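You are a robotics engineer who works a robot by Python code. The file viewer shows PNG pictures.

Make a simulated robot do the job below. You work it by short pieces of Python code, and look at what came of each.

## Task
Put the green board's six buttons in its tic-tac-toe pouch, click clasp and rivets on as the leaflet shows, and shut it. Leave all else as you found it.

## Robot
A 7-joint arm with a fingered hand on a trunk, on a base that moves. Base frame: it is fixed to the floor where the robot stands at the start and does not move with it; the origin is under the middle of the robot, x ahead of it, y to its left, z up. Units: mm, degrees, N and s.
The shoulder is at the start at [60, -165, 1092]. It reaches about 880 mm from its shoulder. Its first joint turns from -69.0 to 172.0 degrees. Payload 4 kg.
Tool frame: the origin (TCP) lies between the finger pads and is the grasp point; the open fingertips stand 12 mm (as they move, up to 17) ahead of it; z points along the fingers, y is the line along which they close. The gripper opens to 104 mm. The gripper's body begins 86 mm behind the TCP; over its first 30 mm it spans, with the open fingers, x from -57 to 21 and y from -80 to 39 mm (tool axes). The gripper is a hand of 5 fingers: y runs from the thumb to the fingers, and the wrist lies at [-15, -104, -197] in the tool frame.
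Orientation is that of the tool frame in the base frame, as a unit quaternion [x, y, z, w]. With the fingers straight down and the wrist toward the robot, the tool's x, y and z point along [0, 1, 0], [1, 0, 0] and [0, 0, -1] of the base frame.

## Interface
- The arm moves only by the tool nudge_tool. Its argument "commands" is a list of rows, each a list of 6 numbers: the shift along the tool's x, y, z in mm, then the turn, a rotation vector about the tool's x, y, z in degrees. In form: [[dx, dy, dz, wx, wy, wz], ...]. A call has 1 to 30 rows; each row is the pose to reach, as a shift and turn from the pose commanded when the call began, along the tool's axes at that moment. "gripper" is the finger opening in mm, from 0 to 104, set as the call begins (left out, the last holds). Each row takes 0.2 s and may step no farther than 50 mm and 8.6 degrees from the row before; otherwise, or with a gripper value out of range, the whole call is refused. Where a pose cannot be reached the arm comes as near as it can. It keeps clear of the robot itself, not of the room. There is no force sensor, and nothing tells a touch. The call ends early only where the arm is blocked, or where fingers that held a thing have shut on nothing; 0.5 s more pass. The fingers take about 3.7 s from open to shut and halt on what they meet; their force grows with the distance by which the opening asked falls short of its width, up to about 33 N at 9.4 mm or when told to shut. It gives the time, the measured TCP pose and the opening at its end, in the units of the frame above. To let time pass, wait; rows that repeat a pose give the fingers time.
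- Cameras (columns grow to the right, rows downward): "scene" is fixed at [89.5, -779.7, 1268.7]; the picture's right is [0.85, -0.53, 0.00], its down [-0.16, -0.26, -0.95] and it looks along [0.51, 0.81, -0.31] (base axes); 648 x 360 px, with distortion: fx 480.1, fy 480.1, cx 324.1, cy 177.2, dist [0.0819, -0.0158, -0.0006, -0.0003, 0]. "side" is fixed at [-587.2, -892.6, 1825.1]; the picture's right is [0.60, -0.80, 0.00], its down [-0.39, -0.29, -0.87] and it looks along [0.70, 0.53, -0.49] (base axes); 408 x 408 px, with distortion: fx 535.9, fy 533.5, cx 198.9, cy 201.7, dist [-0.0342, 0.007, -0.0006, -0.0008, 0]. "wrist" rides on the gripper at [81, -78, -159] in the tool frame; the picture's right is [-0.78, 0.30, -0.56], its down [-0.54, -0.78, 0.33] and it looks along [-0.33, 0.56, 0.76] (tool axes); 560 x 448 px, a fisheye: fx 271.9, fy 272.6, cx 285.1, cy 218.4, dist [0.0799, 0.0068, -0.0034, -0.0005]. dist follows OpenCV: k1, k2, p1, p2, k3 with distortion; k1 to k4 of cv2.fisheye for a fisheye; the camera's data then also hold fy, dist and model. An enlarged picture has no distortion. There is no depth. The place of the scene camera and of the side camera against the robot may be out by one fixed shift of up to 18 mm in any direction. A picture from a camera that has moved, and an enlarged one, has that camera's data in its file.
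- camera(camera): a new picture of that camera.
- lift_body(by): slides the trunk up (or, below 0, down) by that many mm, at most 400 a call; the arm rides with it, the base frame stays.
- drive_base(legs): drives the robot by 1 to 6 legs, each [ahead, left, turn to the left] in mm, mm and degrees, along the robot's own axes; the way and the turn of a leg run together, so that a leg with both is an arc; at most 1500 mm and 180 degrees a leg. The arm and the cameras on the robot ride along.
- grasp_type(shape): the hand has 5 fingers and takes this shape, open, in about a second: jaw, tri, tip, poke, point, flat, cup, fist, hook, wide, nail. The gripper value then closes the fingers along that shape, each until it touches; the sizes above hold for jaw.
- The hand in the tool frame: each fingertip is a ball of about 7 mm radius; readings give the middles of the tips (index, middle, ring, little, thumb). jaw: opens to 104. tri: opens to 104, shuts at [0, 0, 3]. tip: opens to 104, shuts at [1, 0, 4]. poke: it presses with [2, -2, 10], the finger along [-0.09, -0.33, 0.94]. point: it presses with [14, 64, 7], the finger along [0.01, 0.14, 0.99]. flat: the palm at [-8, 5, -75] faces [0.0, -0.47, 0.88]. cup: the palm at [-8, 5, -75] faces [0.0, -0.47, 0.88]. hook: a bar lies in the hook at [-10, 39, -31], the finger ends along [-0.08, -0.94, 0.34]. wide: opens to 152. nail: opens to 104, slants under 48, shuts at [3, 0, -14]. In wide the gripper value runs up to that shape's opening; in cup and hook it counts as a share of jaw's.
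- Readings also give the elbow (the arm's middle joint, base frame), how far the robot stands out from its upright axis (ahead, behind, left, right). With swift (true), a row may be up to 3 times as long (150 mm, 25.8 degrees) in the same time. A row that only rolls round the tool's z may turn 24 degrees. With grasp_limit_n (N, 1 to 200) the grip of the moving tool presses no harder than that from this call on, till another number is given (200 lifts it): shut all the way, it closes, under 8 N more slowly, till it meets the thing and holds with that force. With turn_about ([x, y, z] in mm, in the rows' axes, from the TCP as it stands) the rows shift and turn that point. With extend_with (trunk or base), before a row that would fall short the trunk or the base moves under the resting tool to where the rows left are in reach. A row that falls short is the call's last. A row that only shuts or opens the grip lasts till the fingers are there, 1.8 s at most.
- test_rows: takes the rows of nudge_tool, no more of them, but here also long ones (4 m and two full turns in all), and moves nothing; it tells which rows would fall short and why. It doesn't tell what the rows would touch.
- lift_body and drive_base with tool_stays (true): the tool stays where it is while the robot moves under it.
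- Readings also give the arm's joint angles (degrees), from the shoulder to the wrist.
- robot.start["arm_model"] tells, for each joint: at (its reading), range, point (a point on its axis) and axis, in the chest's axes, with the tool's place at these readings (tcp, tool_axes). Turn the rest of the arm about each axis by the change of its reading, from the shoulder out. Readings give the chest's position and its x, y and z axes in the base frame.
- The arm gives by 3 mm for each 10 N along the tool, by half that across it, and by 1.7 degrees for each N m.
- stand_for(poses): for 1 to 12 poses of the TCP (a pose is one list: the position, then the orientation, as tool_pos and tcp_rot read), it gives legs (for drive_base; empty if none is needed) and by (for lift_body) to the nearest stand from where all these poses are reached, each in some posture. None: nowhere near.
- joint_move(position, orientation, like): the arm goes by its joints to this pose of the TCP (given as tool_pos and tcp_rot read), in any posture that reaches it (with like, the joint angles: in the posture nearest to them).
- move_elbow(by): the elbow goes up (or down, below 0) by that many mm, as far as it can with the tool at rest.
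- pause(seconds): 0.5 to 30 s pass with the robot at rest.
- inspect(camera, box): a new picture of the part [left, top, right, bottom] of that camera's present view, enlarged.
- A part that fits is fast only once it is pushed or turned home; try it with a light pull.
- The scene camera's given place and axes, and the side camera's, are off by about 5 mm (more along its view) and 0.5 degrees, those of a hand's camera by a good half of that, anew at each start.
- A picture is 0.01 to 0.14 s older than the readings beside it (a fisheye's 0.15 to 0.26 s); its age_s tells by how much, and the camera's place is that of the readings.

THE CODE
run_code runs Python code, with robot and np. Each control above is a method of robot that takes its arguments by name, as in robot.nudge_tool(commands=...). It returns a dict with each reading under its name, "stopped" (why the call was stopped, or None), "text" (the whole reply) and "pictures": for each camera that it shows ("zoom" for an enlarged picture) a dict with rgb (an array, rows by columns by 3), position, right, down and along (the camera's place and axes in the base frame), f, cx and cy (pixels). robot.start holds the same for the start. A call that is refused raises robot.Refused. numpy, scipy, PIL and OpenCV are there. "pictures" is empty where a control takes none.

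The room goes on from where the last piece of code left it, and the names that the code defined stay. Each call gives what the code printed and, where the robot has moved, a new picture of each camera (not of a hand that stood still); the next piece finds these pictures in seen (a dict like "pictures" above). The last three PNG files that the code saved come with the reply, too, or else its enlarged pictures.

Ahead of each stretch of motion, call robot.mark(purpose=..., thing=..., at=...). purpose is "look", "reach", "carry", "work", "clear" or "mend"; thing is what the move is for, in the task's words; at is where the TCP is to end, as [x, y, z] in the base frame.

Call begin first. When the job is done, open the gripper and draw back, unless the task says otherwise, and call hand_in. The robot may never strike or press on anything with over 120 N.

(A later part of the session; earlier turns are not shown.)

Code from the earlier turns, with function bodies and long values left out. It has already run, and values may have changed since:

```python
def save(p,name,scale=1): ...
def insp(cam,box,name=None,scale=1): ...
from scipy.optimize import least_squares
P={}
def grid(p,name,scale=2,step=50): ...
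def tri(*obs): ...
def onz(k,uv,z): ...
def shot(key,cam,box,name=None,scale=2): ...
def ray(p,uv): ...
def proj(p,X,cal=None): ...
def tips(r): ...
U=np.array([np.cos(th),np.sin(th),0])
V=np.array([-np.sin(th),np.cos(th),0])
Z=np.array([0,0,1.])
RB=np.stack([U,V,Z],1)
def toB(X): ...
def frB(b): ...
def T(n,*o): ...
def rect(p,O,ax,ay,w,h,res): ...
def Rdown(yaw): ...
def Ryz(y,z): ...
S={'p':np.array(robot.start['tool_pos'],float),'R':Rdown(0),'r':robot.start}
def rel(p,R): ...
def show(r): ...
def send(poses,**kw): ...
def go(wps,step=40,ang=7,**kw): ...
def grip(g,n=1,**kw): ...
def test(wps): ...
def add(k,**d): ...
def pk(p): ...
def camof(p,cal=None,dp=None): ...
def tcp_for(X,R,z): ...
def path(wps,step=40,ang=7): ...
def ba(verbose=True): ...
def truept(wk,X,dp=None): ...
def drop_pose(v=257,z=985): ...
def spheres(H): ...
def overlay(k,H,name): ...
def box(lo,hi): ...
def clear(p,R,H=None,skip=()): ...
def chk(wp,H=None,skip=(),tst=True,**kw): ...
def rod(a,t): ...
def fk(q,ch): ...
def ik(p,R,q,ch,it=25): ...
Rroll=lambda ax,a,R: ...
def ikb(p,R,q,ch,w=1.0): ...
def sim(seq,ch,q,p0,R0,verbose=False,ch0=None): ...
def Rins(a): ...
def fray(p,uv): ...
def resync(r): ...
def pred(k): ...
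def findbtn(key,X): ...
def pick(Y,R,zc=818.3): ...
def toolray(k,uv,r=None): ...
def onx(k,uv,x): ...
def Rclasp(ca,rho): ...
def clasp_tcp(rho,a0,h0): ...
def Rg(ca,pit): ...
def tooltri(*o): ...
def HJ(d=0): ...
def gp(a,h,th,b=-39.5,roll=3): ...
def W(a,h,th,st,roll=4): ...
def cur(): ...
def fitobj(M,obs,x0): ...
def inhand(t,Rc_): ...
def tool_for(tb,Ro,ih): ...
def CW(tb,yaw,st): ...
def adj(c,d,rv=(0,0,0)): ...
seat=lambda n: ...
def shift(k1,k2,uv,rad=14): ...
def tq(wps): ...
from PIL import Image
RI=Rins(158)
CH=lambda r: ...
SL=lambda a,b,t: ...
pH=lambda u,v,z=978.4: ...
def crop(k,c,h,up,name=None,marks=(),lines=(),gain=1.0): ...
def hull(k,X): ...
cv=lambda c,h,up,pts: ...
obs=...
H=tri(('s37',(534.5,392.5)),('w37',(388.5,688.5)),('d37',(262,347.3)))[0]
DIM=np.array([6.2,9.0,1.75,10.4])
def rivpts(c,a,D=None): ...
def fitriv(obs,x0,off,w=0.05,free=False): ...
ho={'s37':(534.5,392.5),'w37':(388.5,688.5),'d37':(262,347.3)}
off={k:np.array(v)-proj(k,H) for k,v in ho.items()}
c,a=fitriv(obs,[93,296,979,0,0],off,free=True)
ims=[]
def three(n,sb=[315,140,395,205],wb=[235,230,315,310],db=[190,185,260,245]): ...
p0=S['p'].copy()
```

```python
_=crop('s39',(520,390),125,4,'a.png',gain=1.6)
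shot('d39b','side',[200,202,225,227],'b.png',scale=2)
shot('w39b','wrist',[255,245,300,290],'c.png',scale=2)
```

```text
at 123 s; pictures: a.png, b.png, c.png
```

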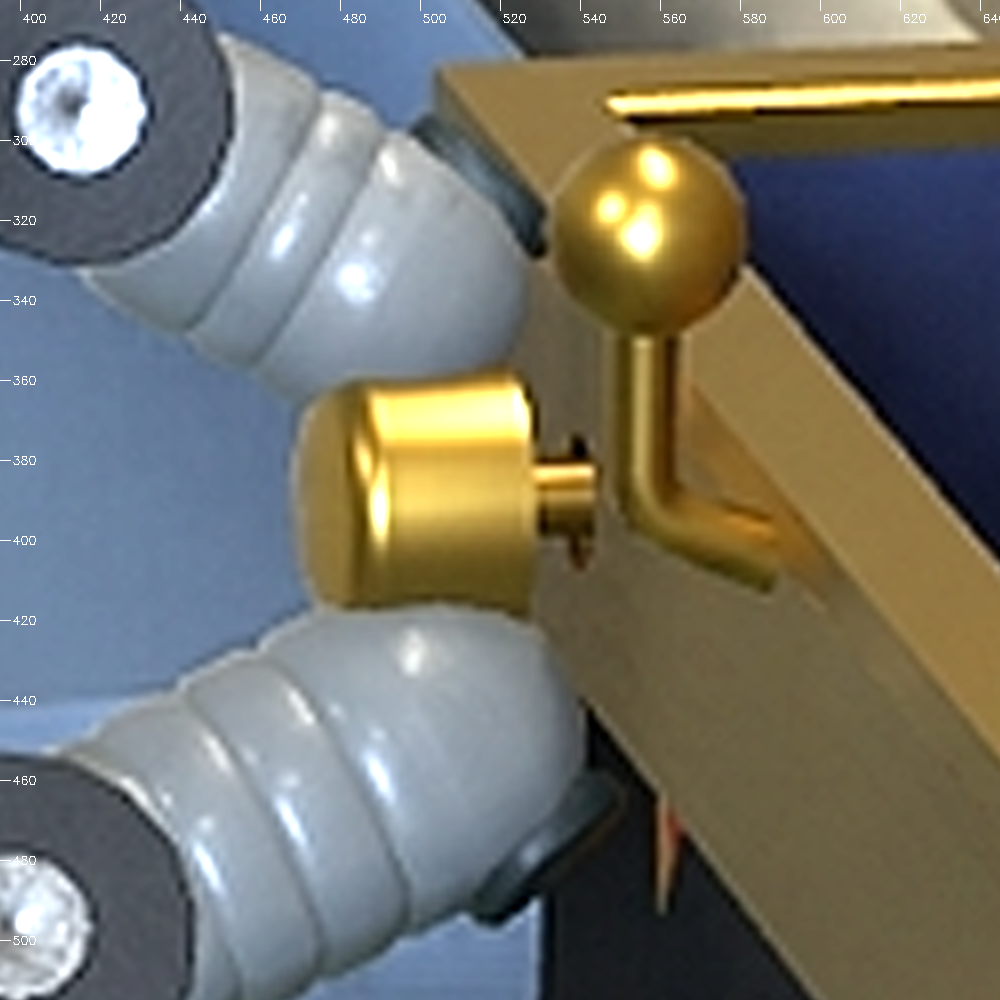

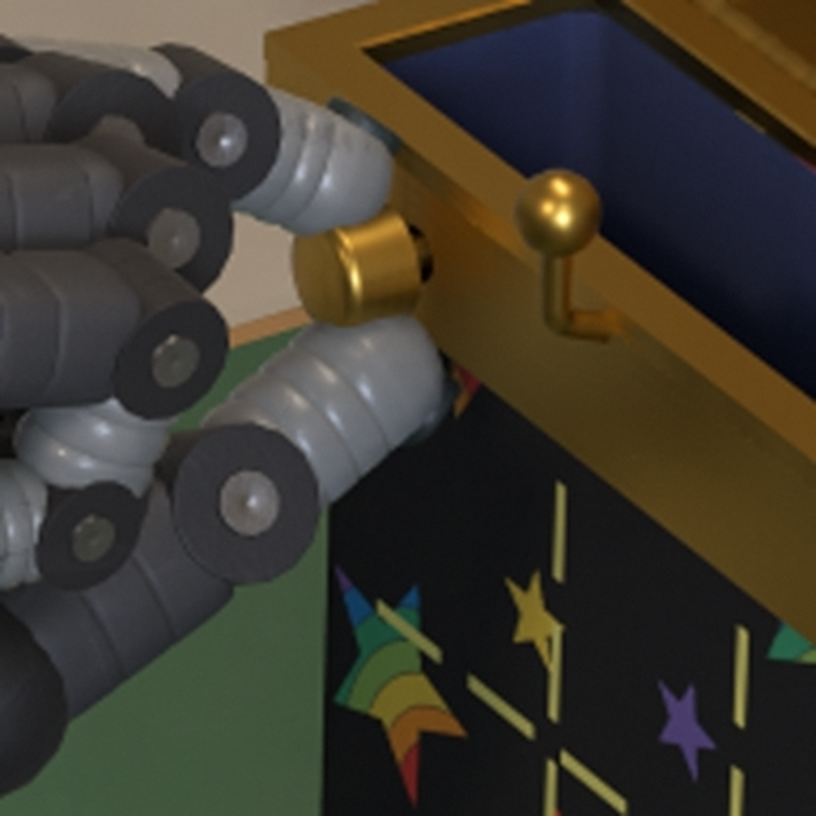

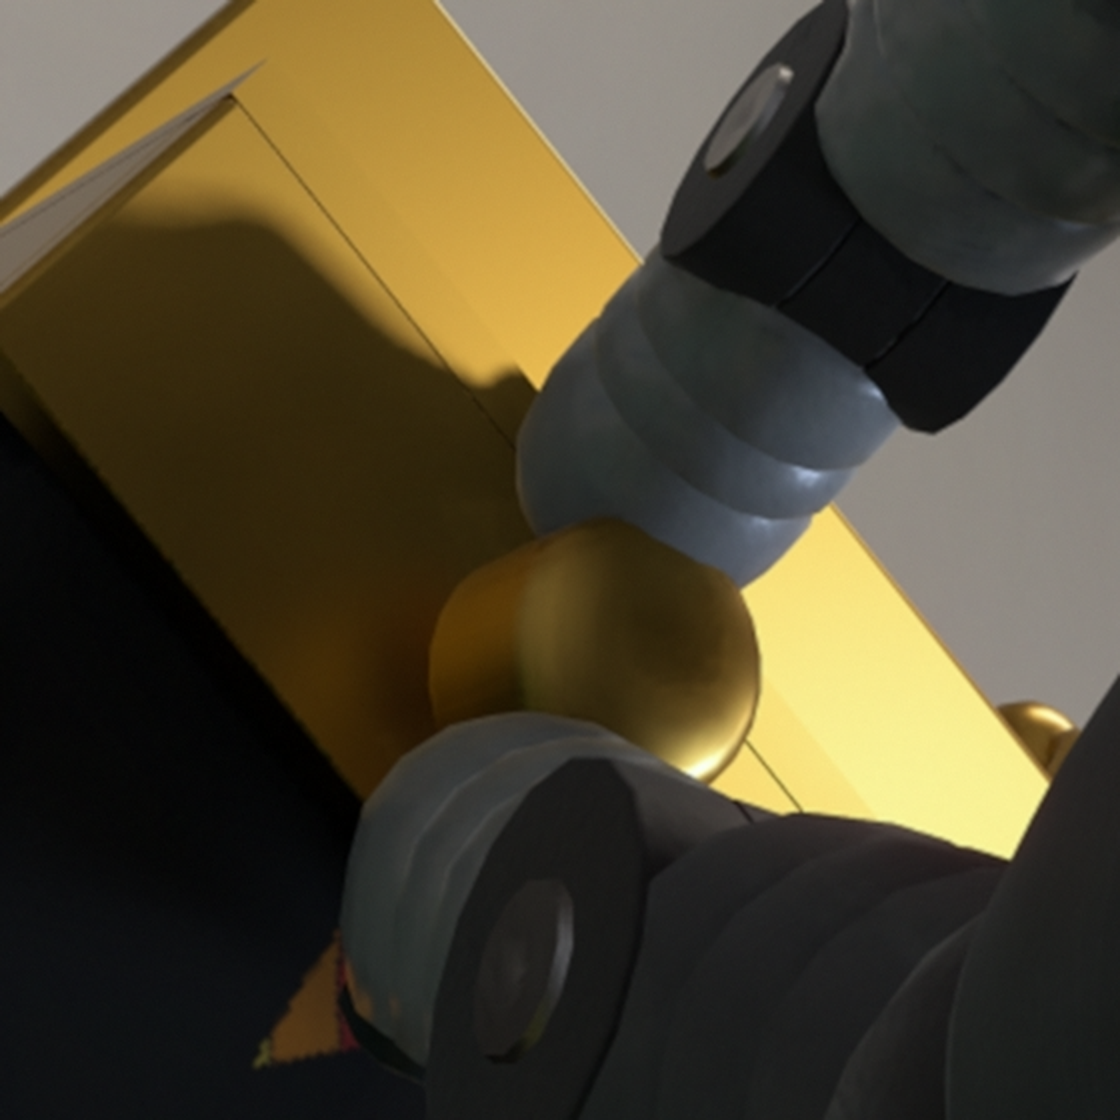

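```python
p1=S['p'].copy()
r=go([(p1-U*3.8-Z*0.3,RI,2)])
r=grip(19,1)
r=go([(p1-U*18-Z*0.5,RI,5)])
three(40)
for uv in [(646,535),(928,103),(730,275),(950,626),(915,680)]: print(shift('s37','s40',uv))
```

```text
t 123.3 stopped None pos [608.2, -18.1, 979.5] B [102.2 297.2 979.5] err [-0.5  0.2  0.4] rot err [-0.23 -0.09  0.23] grip 8.2
 tips [[1.2, 9.6, 4.0], [-8.7, -2.1, -59.4], [-25.2, -4.5, -65.1], [-36.6, -5.9, -70.5], [1.1, -11.2, 3.0]] 
 q [-43.2, 76.8, 8.7, 122.0, -71.4, -82.0, 97.9] elbow [230.2, -227.6, 1023.4] chest [2.1, 209.9, 1092.1]
t 124.8 stopped None pos [607.1, -18.2, 978.1] B [101.2 296.7 978.1] err [-1.6  0.1 -1. ] rot err [-0.26  0.09  0.25] grip 21.9
 tips [[0.0, 17.2, 2.8], [-7.0, -2.2, -54.6], [-24.9, -4.9, -62.3], [-36.6, -5.8, -67.8], [-0.1, -18.3, 3.1]] 
 q [-43.1, 76.8, 8.5, 122.0, -71.3, -82.0, 97.8] elbow [230.2, -227.6, 1023.4] chest [2.0, 209.7, 1093.4]
t 125.9 stopped None pos [595.0, -14.5, 979.1] B [ 88.5 295.8 979.1] err [-0.5 -1.3  0.2] rot err [-0.32  0.15  0.17] grip 20.8
 tips [[-0.1, 17.8, 3.4], [-9.2, -2.0, -49.8], [-25.0, -5.9, -55.8], [-37.2, -6.7, -64.6], [-0.1, -18.3, 3.1]] 
 q [-45.9, 76.2, 10.1, 124.3, -72.2, -83.0, 96.5] elbow [225.6, -229.6, 1024.0] chest [1.9, 209.6, 1093.4]
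(array([-6.5 , -0.75]), 0.96)
(array([-6.25, -0.25]), 0.99)
(array([-5.75, -0.75]), 0.97)
(array([-6.5 , -0.75]), 0.99)
(array([ 0.  , -0.25]), 0.92)
at 126 s; pictures: scene, wrist, side, a.png, c.png, b.png
```

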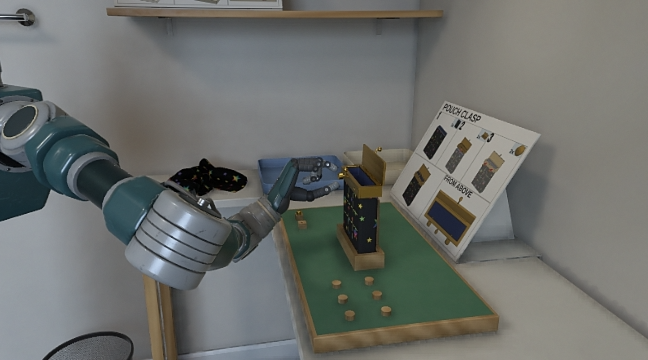

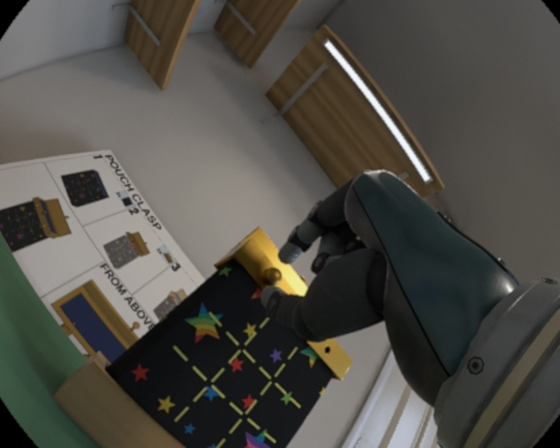

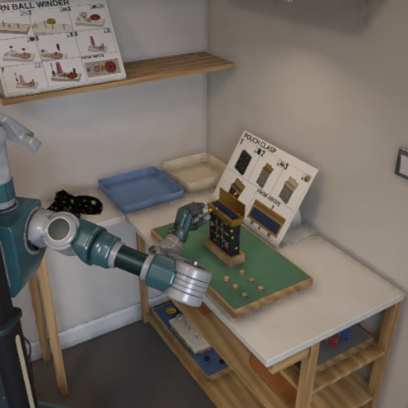

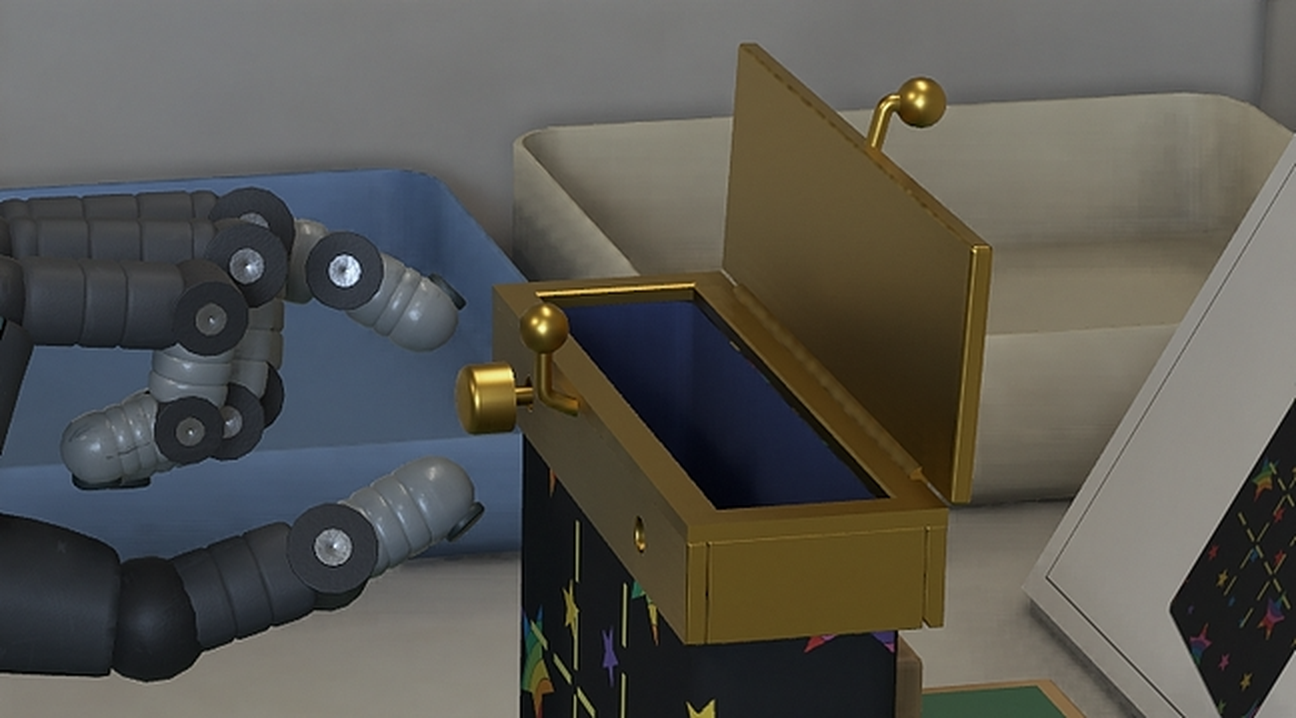

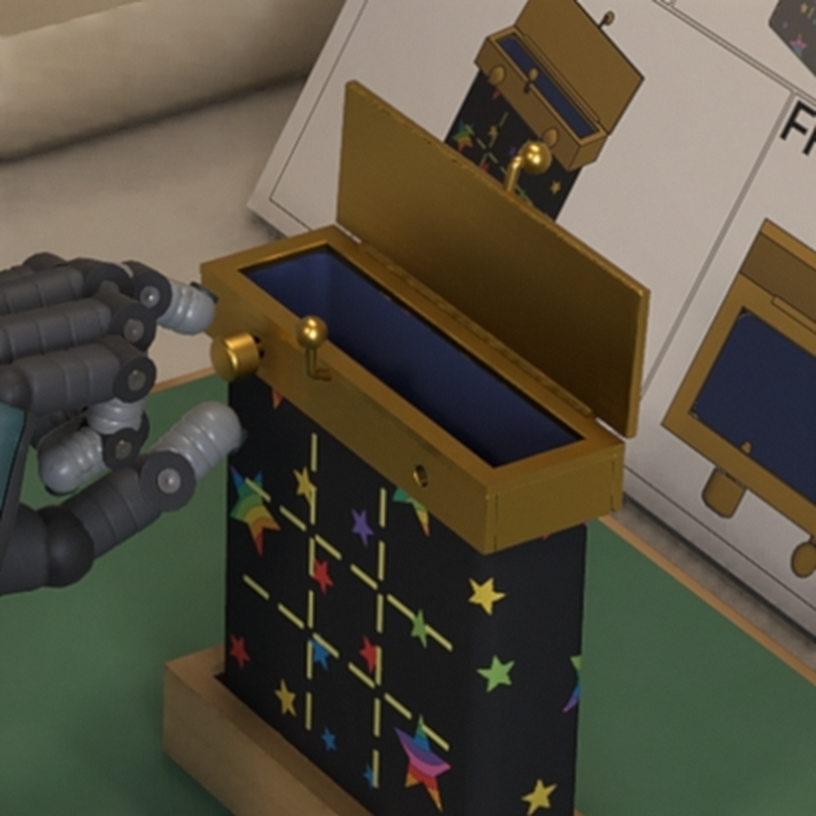

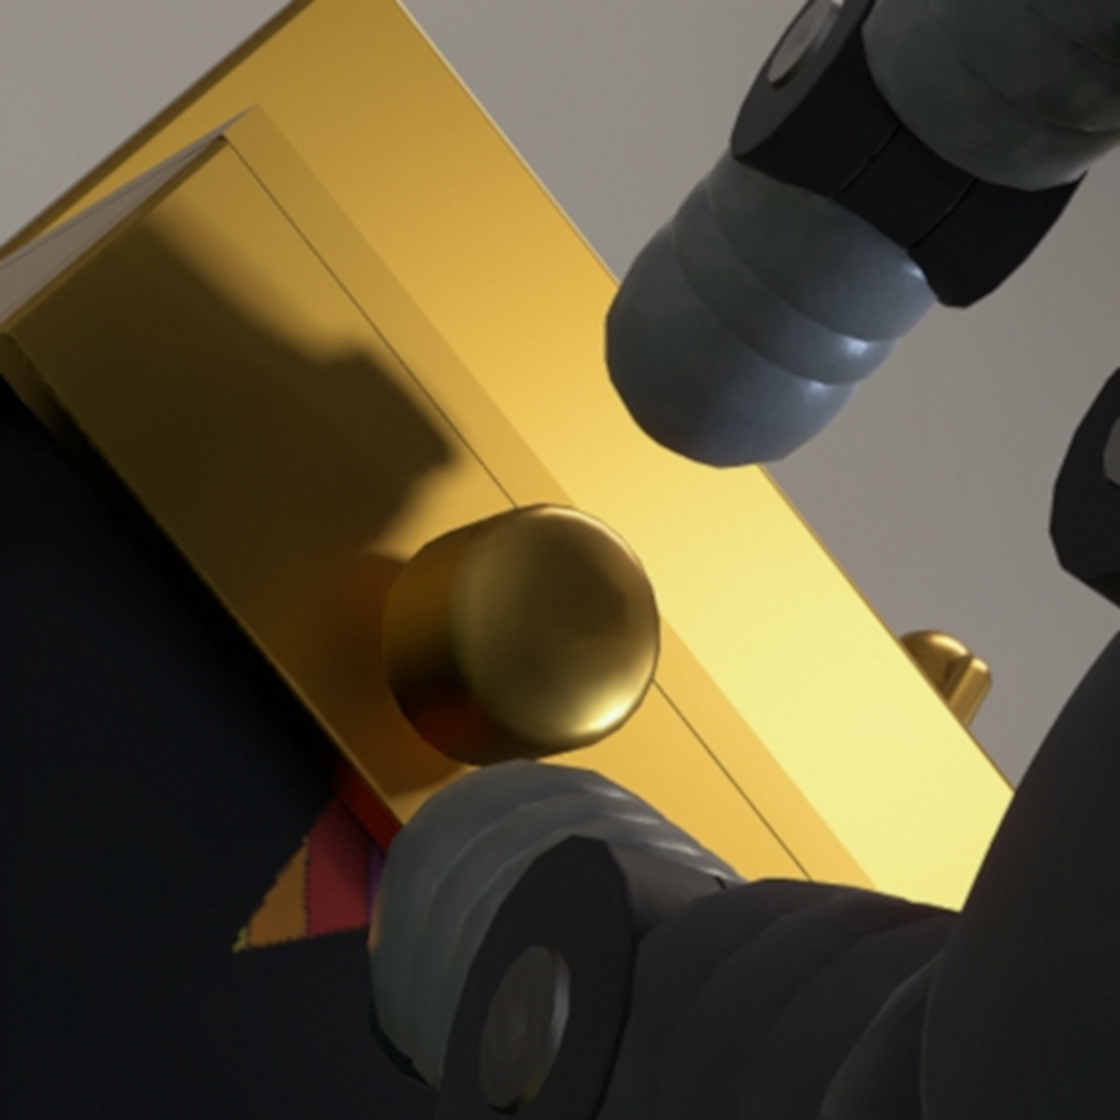

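```python
p2=S['p'].copy()
robot.mark(purpose='work',thing='press the first rivet home',at=[float(x) for x in p2+U*9])
r=grip(0,1)
r=go([(p2+U*9+V*0.3+Z*0.2,RI,2.25)])
three(41)
for uv in [(646,535),(928,103),(730,275),(950,626),(915,680)]: print(shift('s37','s41',uv))
```

```text
t 127.2 stopped None pos [594.9, -14.2, 979.2] B [ 88.3 296.  979.2] err [-0.6 -1.   0.3] rot err [-0.26  0.09  0.25] grip 0.0
 tips [[1.8, 4.7, 4.6], [-8.7, -3.1, -47.3], [-26.0, -6.7, -55.7], [-35.7, -8.4, -62.1], [-0.1, -6.7, 2.4]] 
 q [-45.8, 76.1, 10.1, 124.4, -72.2, -83.1, 96.5] elbow [225.6, -229.6, 1024.0] chest [2.0, 209.7, 1093.4]
t 128.7 stopped None pos [601.2, -14.4, 979.8] B [ 94.3 298.1 979.8] err [-2.8  1.8  0.7] rot err [-0.17 -0.04  0.27] grip 0.0
 tips [[1.4, 2.3, 4.4], [-9.5, -3.0, -55.9], [-24.7, -5.7, -62.9], [-36.9, -6.0, -68.2], [-1.3, -7.2, 2.7]] 
 q [-44.0, 76.8, 8.7, 123.1, -71.7, -82.8, 97.4] elbow [227.8, -228.0, 1023.9] chest [1.4, 209.3, 1093.1]
(array([ 4.75, -4.  ]), 0.95)
(array([9.25, 0.25]), 0.99)
(array([ 5.5 , -0.75]), 0.96)
(array([ 4. , -1.5]), 0.99)
(array([-0.25,  0.  ]), 1.0)
at 129 s; pictures: scene, wrist, side, a.png, c.png, b.png
```

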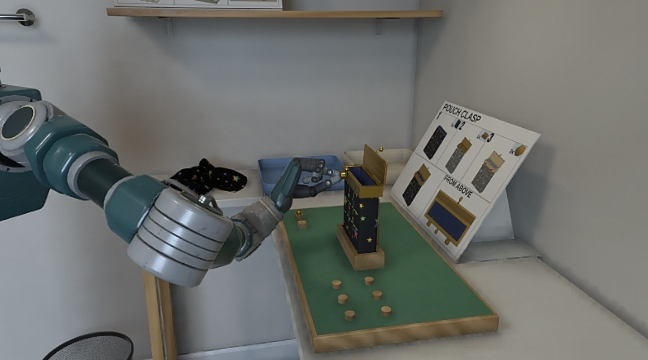

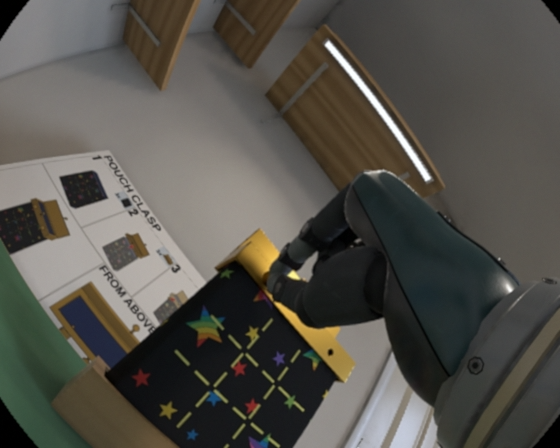

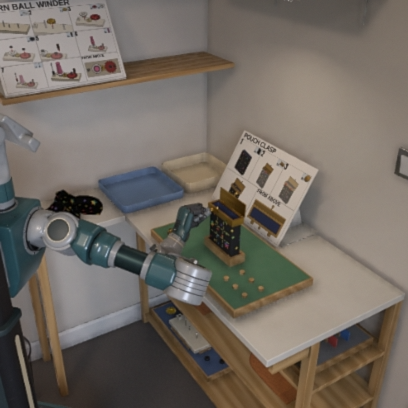

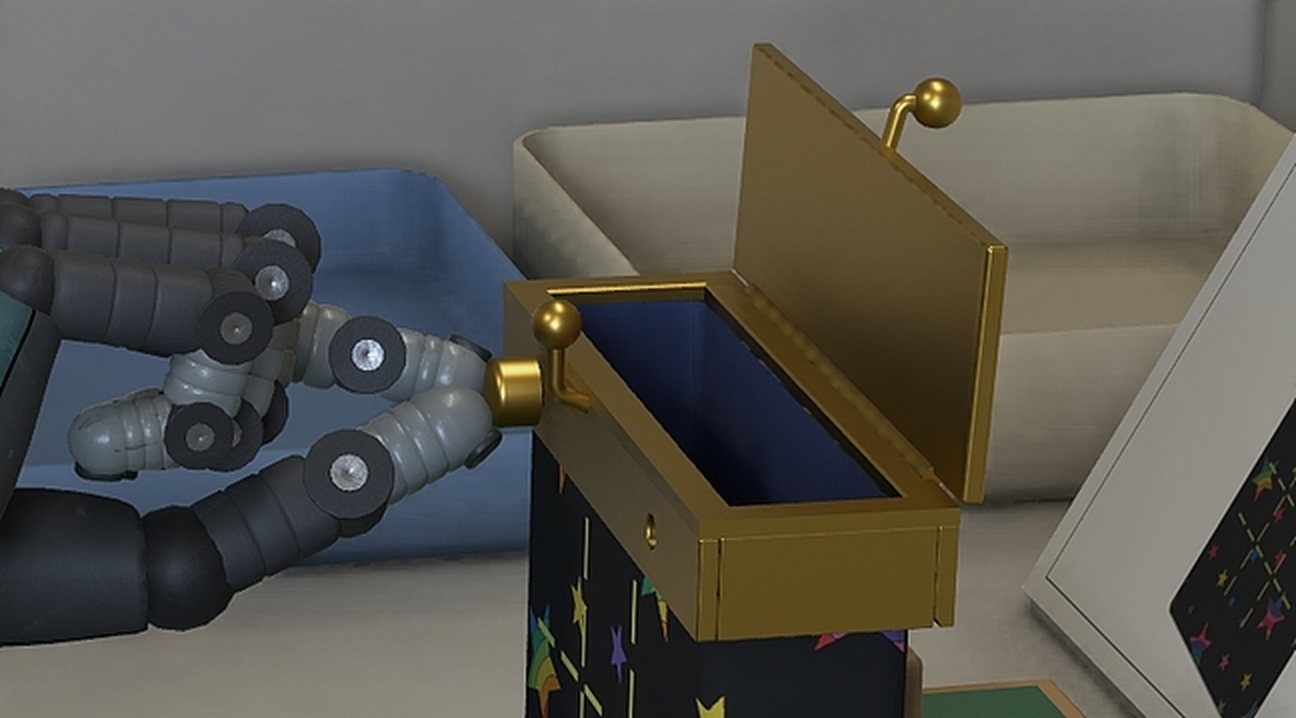

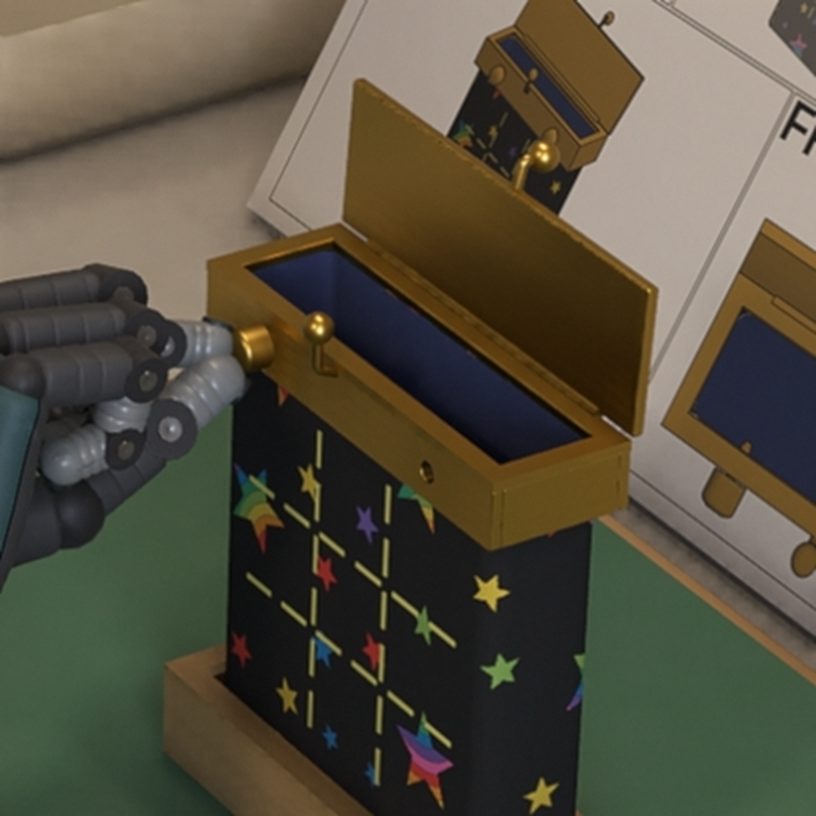

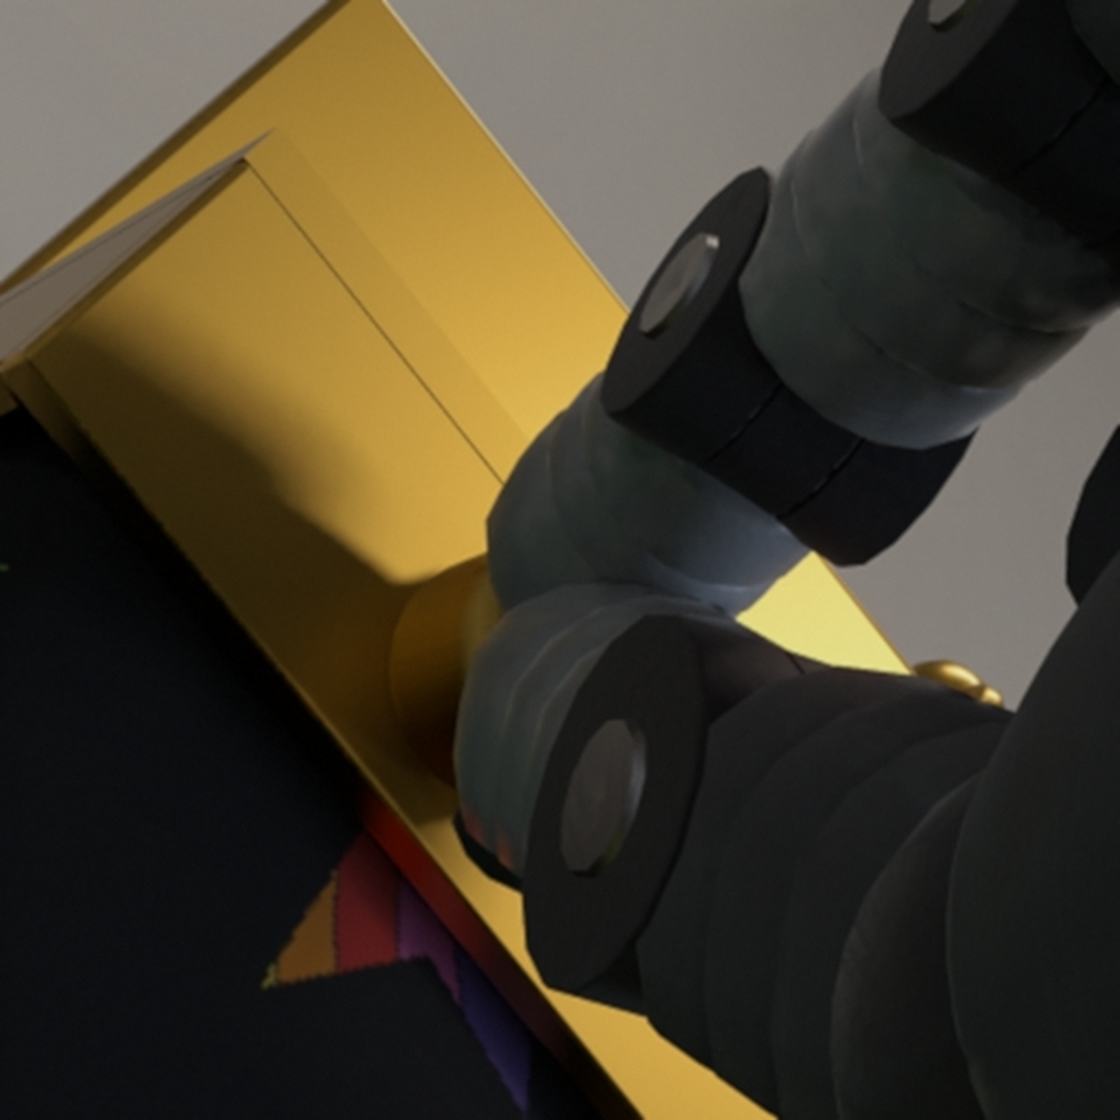

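```python
p3=S['p'].copy()
r=go([(p3+U*4,RI,2)])
three(42)
for uv in [(651,531),(938,103),(735,275),(954,626),(915,680)]: print(shift('s41','s42',uv))
print('head',shift('s41','s42',(522,385),9))
shot('s42b','scene',[325,215,405,280]);print(shift('s38b','s42b',(600,560),30))
Image.fromarray(np.hstack([crop(k,(520,390),75,5,gain=1.5) for k in ('s41','s42')])).save('c.png')
```

```text
t 129.6 stopped None pos [601.7, -15.6, 979.4] B [ 95.2 297.2 979.4] err [-6.   2.   0.3] rot err [-0.26  0.09  0.25] grip 0.0
 tips [[2.3, 3.3, 3.5], [-9.3, -3.4, -49.9], [-24.9, -7.0, -57.8], [-36.2, -7.9, -64.8], [-1.4, -7.4, 2.6]] 
 q [-43.9, 76.8, 8.8, 122.7, -71.5, -82.3, 97.7] elbow [227.8, -228.0, 1023.9] chest [-0.0, 211.5, 1093.5]
(array([1.5 , 0.25]), 0.97)
(array([2.  , 0.25]), 1.0)
(array([ 2.  , -0.25]), 0.98)
(array([1.25, 0.75]), 0.99)
(array([0.75, 0.  ]), 0.99)
head (array([ 1.75, -0.5 ]), 0.99)
(array([0.25, 0.  ]), 0.99)
at 130 s; pictures: scene, wrist, side, a.png, b.png, c.png
```

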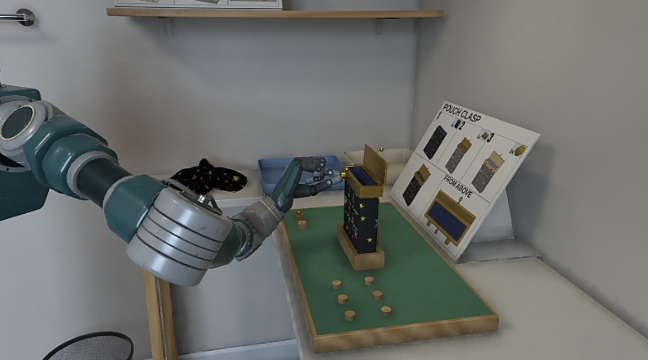

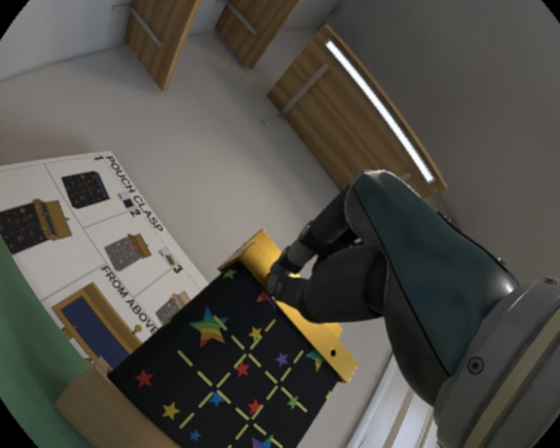

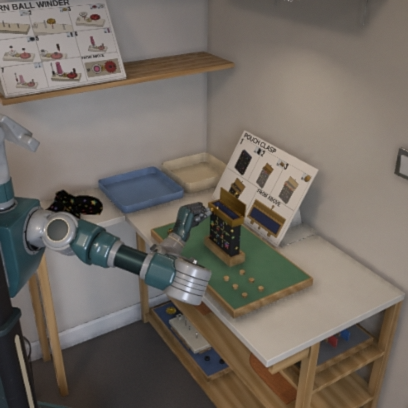

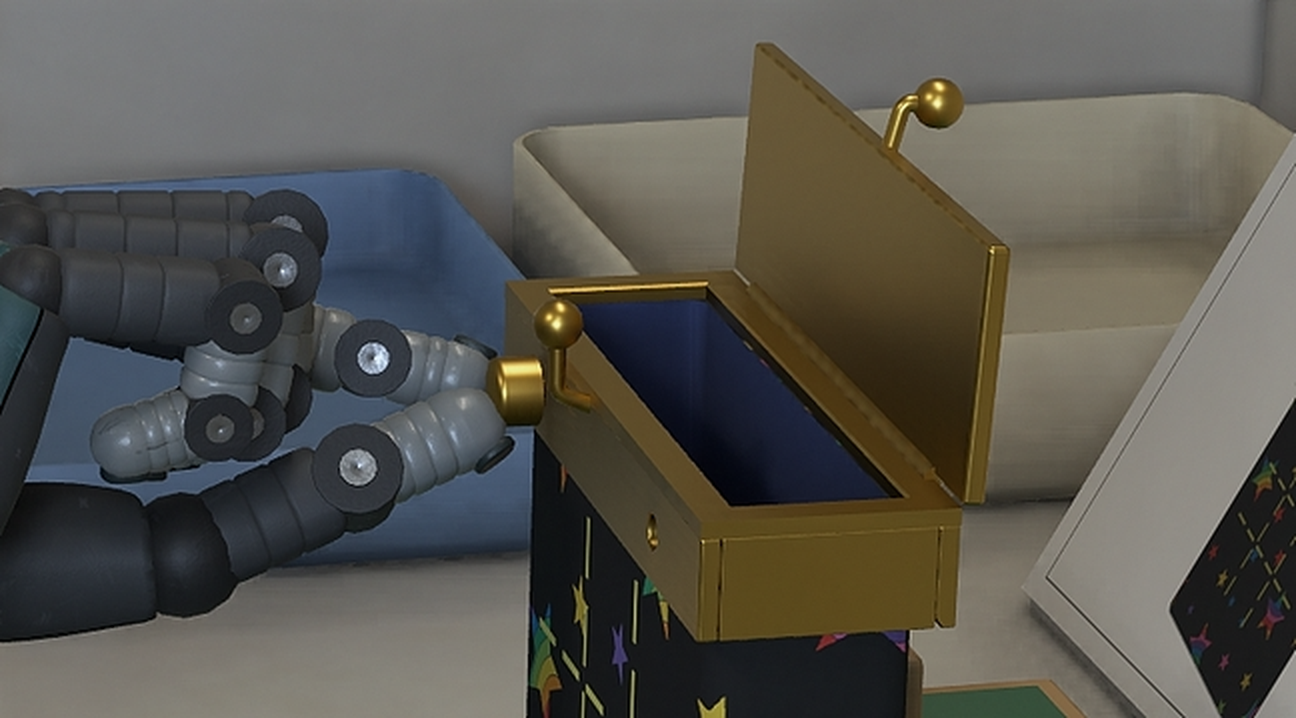

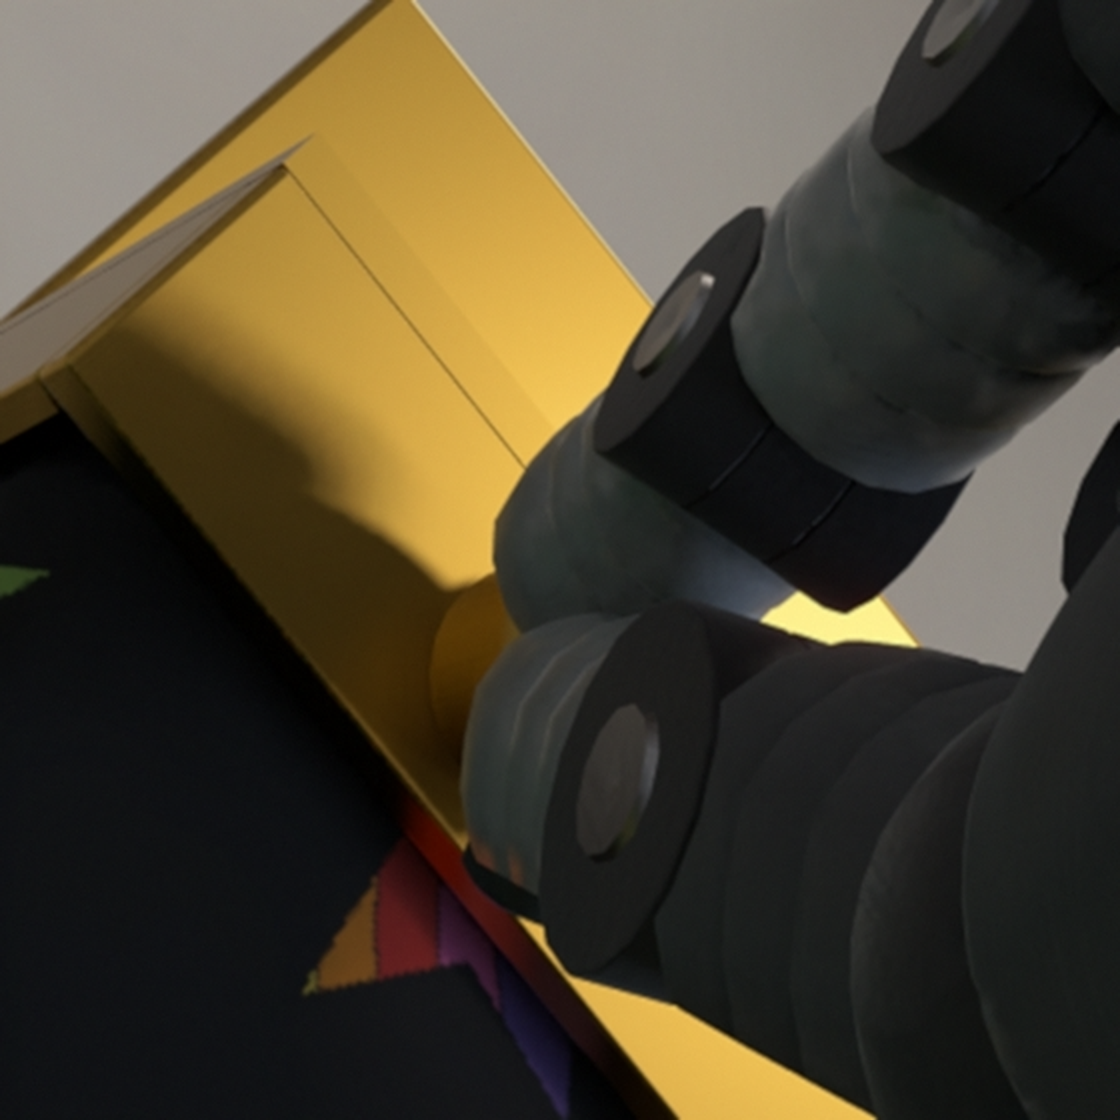

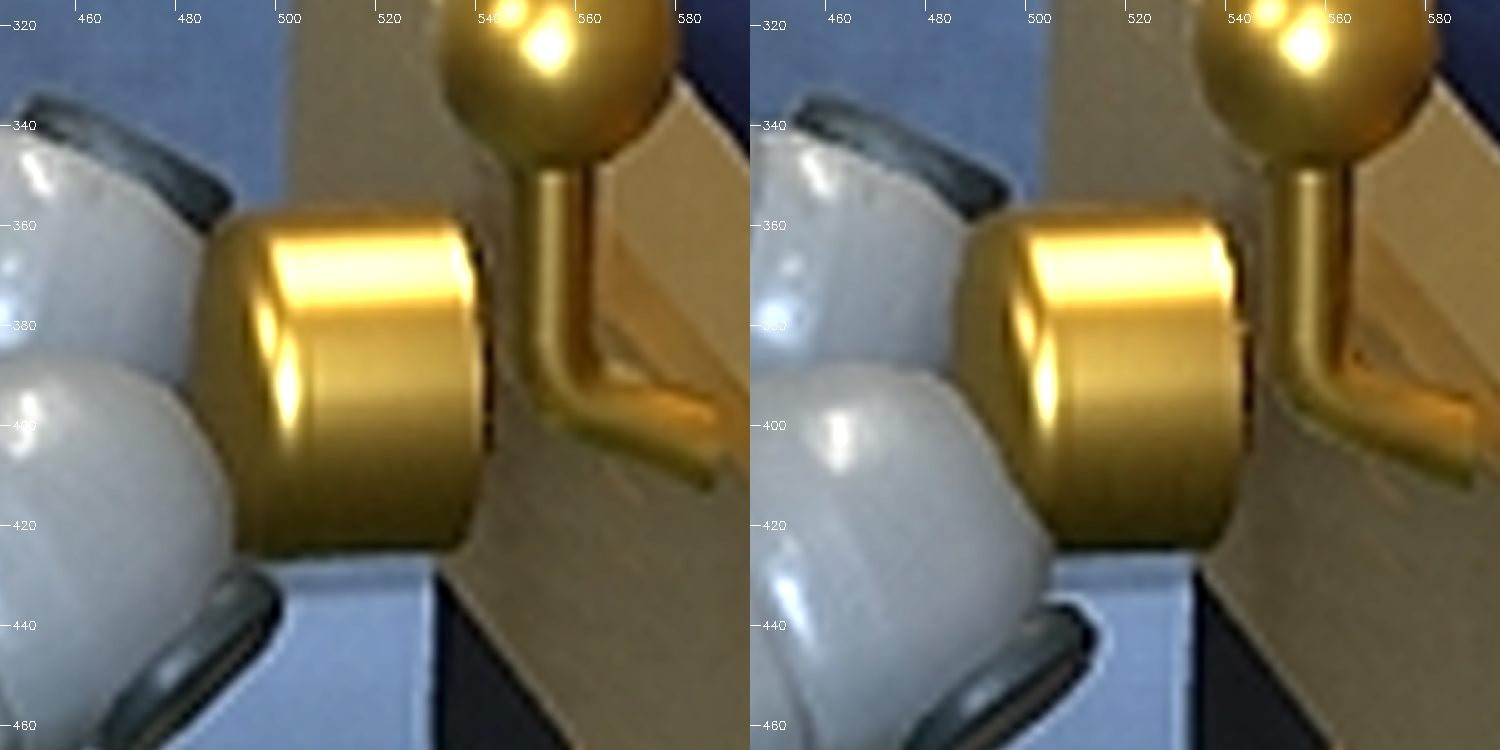

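```python
print('px/mm U',proj('s41',H+U)-proj('s41',H),'V',proj('s41',H+V)-proj('s41',H),'Z',proj('s41',H+Z)-proj('s41',H))
print([k for k in P])
p=shot('lf_s','scene',[420,185,480,252],'a.png',scale=3)
Image.fromarray(np.hstack([crop('s40',(500,395),60,7,gain=1.5),crop('s41',(511,391),60,7,gain=1.5)])).save('b.png')
```

```text
px/mm U [ 5.31987554 -0.34252198] V [-1.29505059 -1.63768381] Z [ 0.0589397  -5.21074091]
['s1', 'd1', 'w1', 's2', 'd2', 'w2', 's3', 'w3', 'w4', 'w5', 's4', 'd3', 'd4', 's5', 's6', 's10', 'w10', 'd10', 'w11', 'w12', 's11', 'w13', 'w14', 's12', 'w15', 's13', 'w16', 'w17', 'w18', 'd11', 's14', 'd12', 'w19', 's15', 'd13', 'w20', 's16', 'w21', 'w22', 'w23', 's17', 's18', 'd14', 'w24', 'w25', 'w26', 'w27', 'w28', 'w29', 'wp', 'w30', 's19', 'w31', 'w32', 's20', 'w33', 's21', 'd21', 'w34', 'w35', 'w36', 's22', 'w37', 'd22', 's23', 'w38', 'd23', 'w39', 'w40', 's24', 'w41', 'd24', 's25', 'w42', 's26', 'w43', 'd26', 's27', 'w44', 's28', 'w45', 'd28', 'w46', 'w47', 's29', 'w48', 'd29', 's29a', 's30', 'w49', 's31', 's32', 's33', 'w50', 's34', 's35', 'w51', 's36', 'w52', 's37', 'd37', 's38', 'd38', 's38b', 's39', 'd39', 's39b', 'd39b', 'w39b', 's40', 'd40', 's41', 'd41', 's42', 'd42', 's42b']
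at 130 s; pictures: a.png, b.png
```

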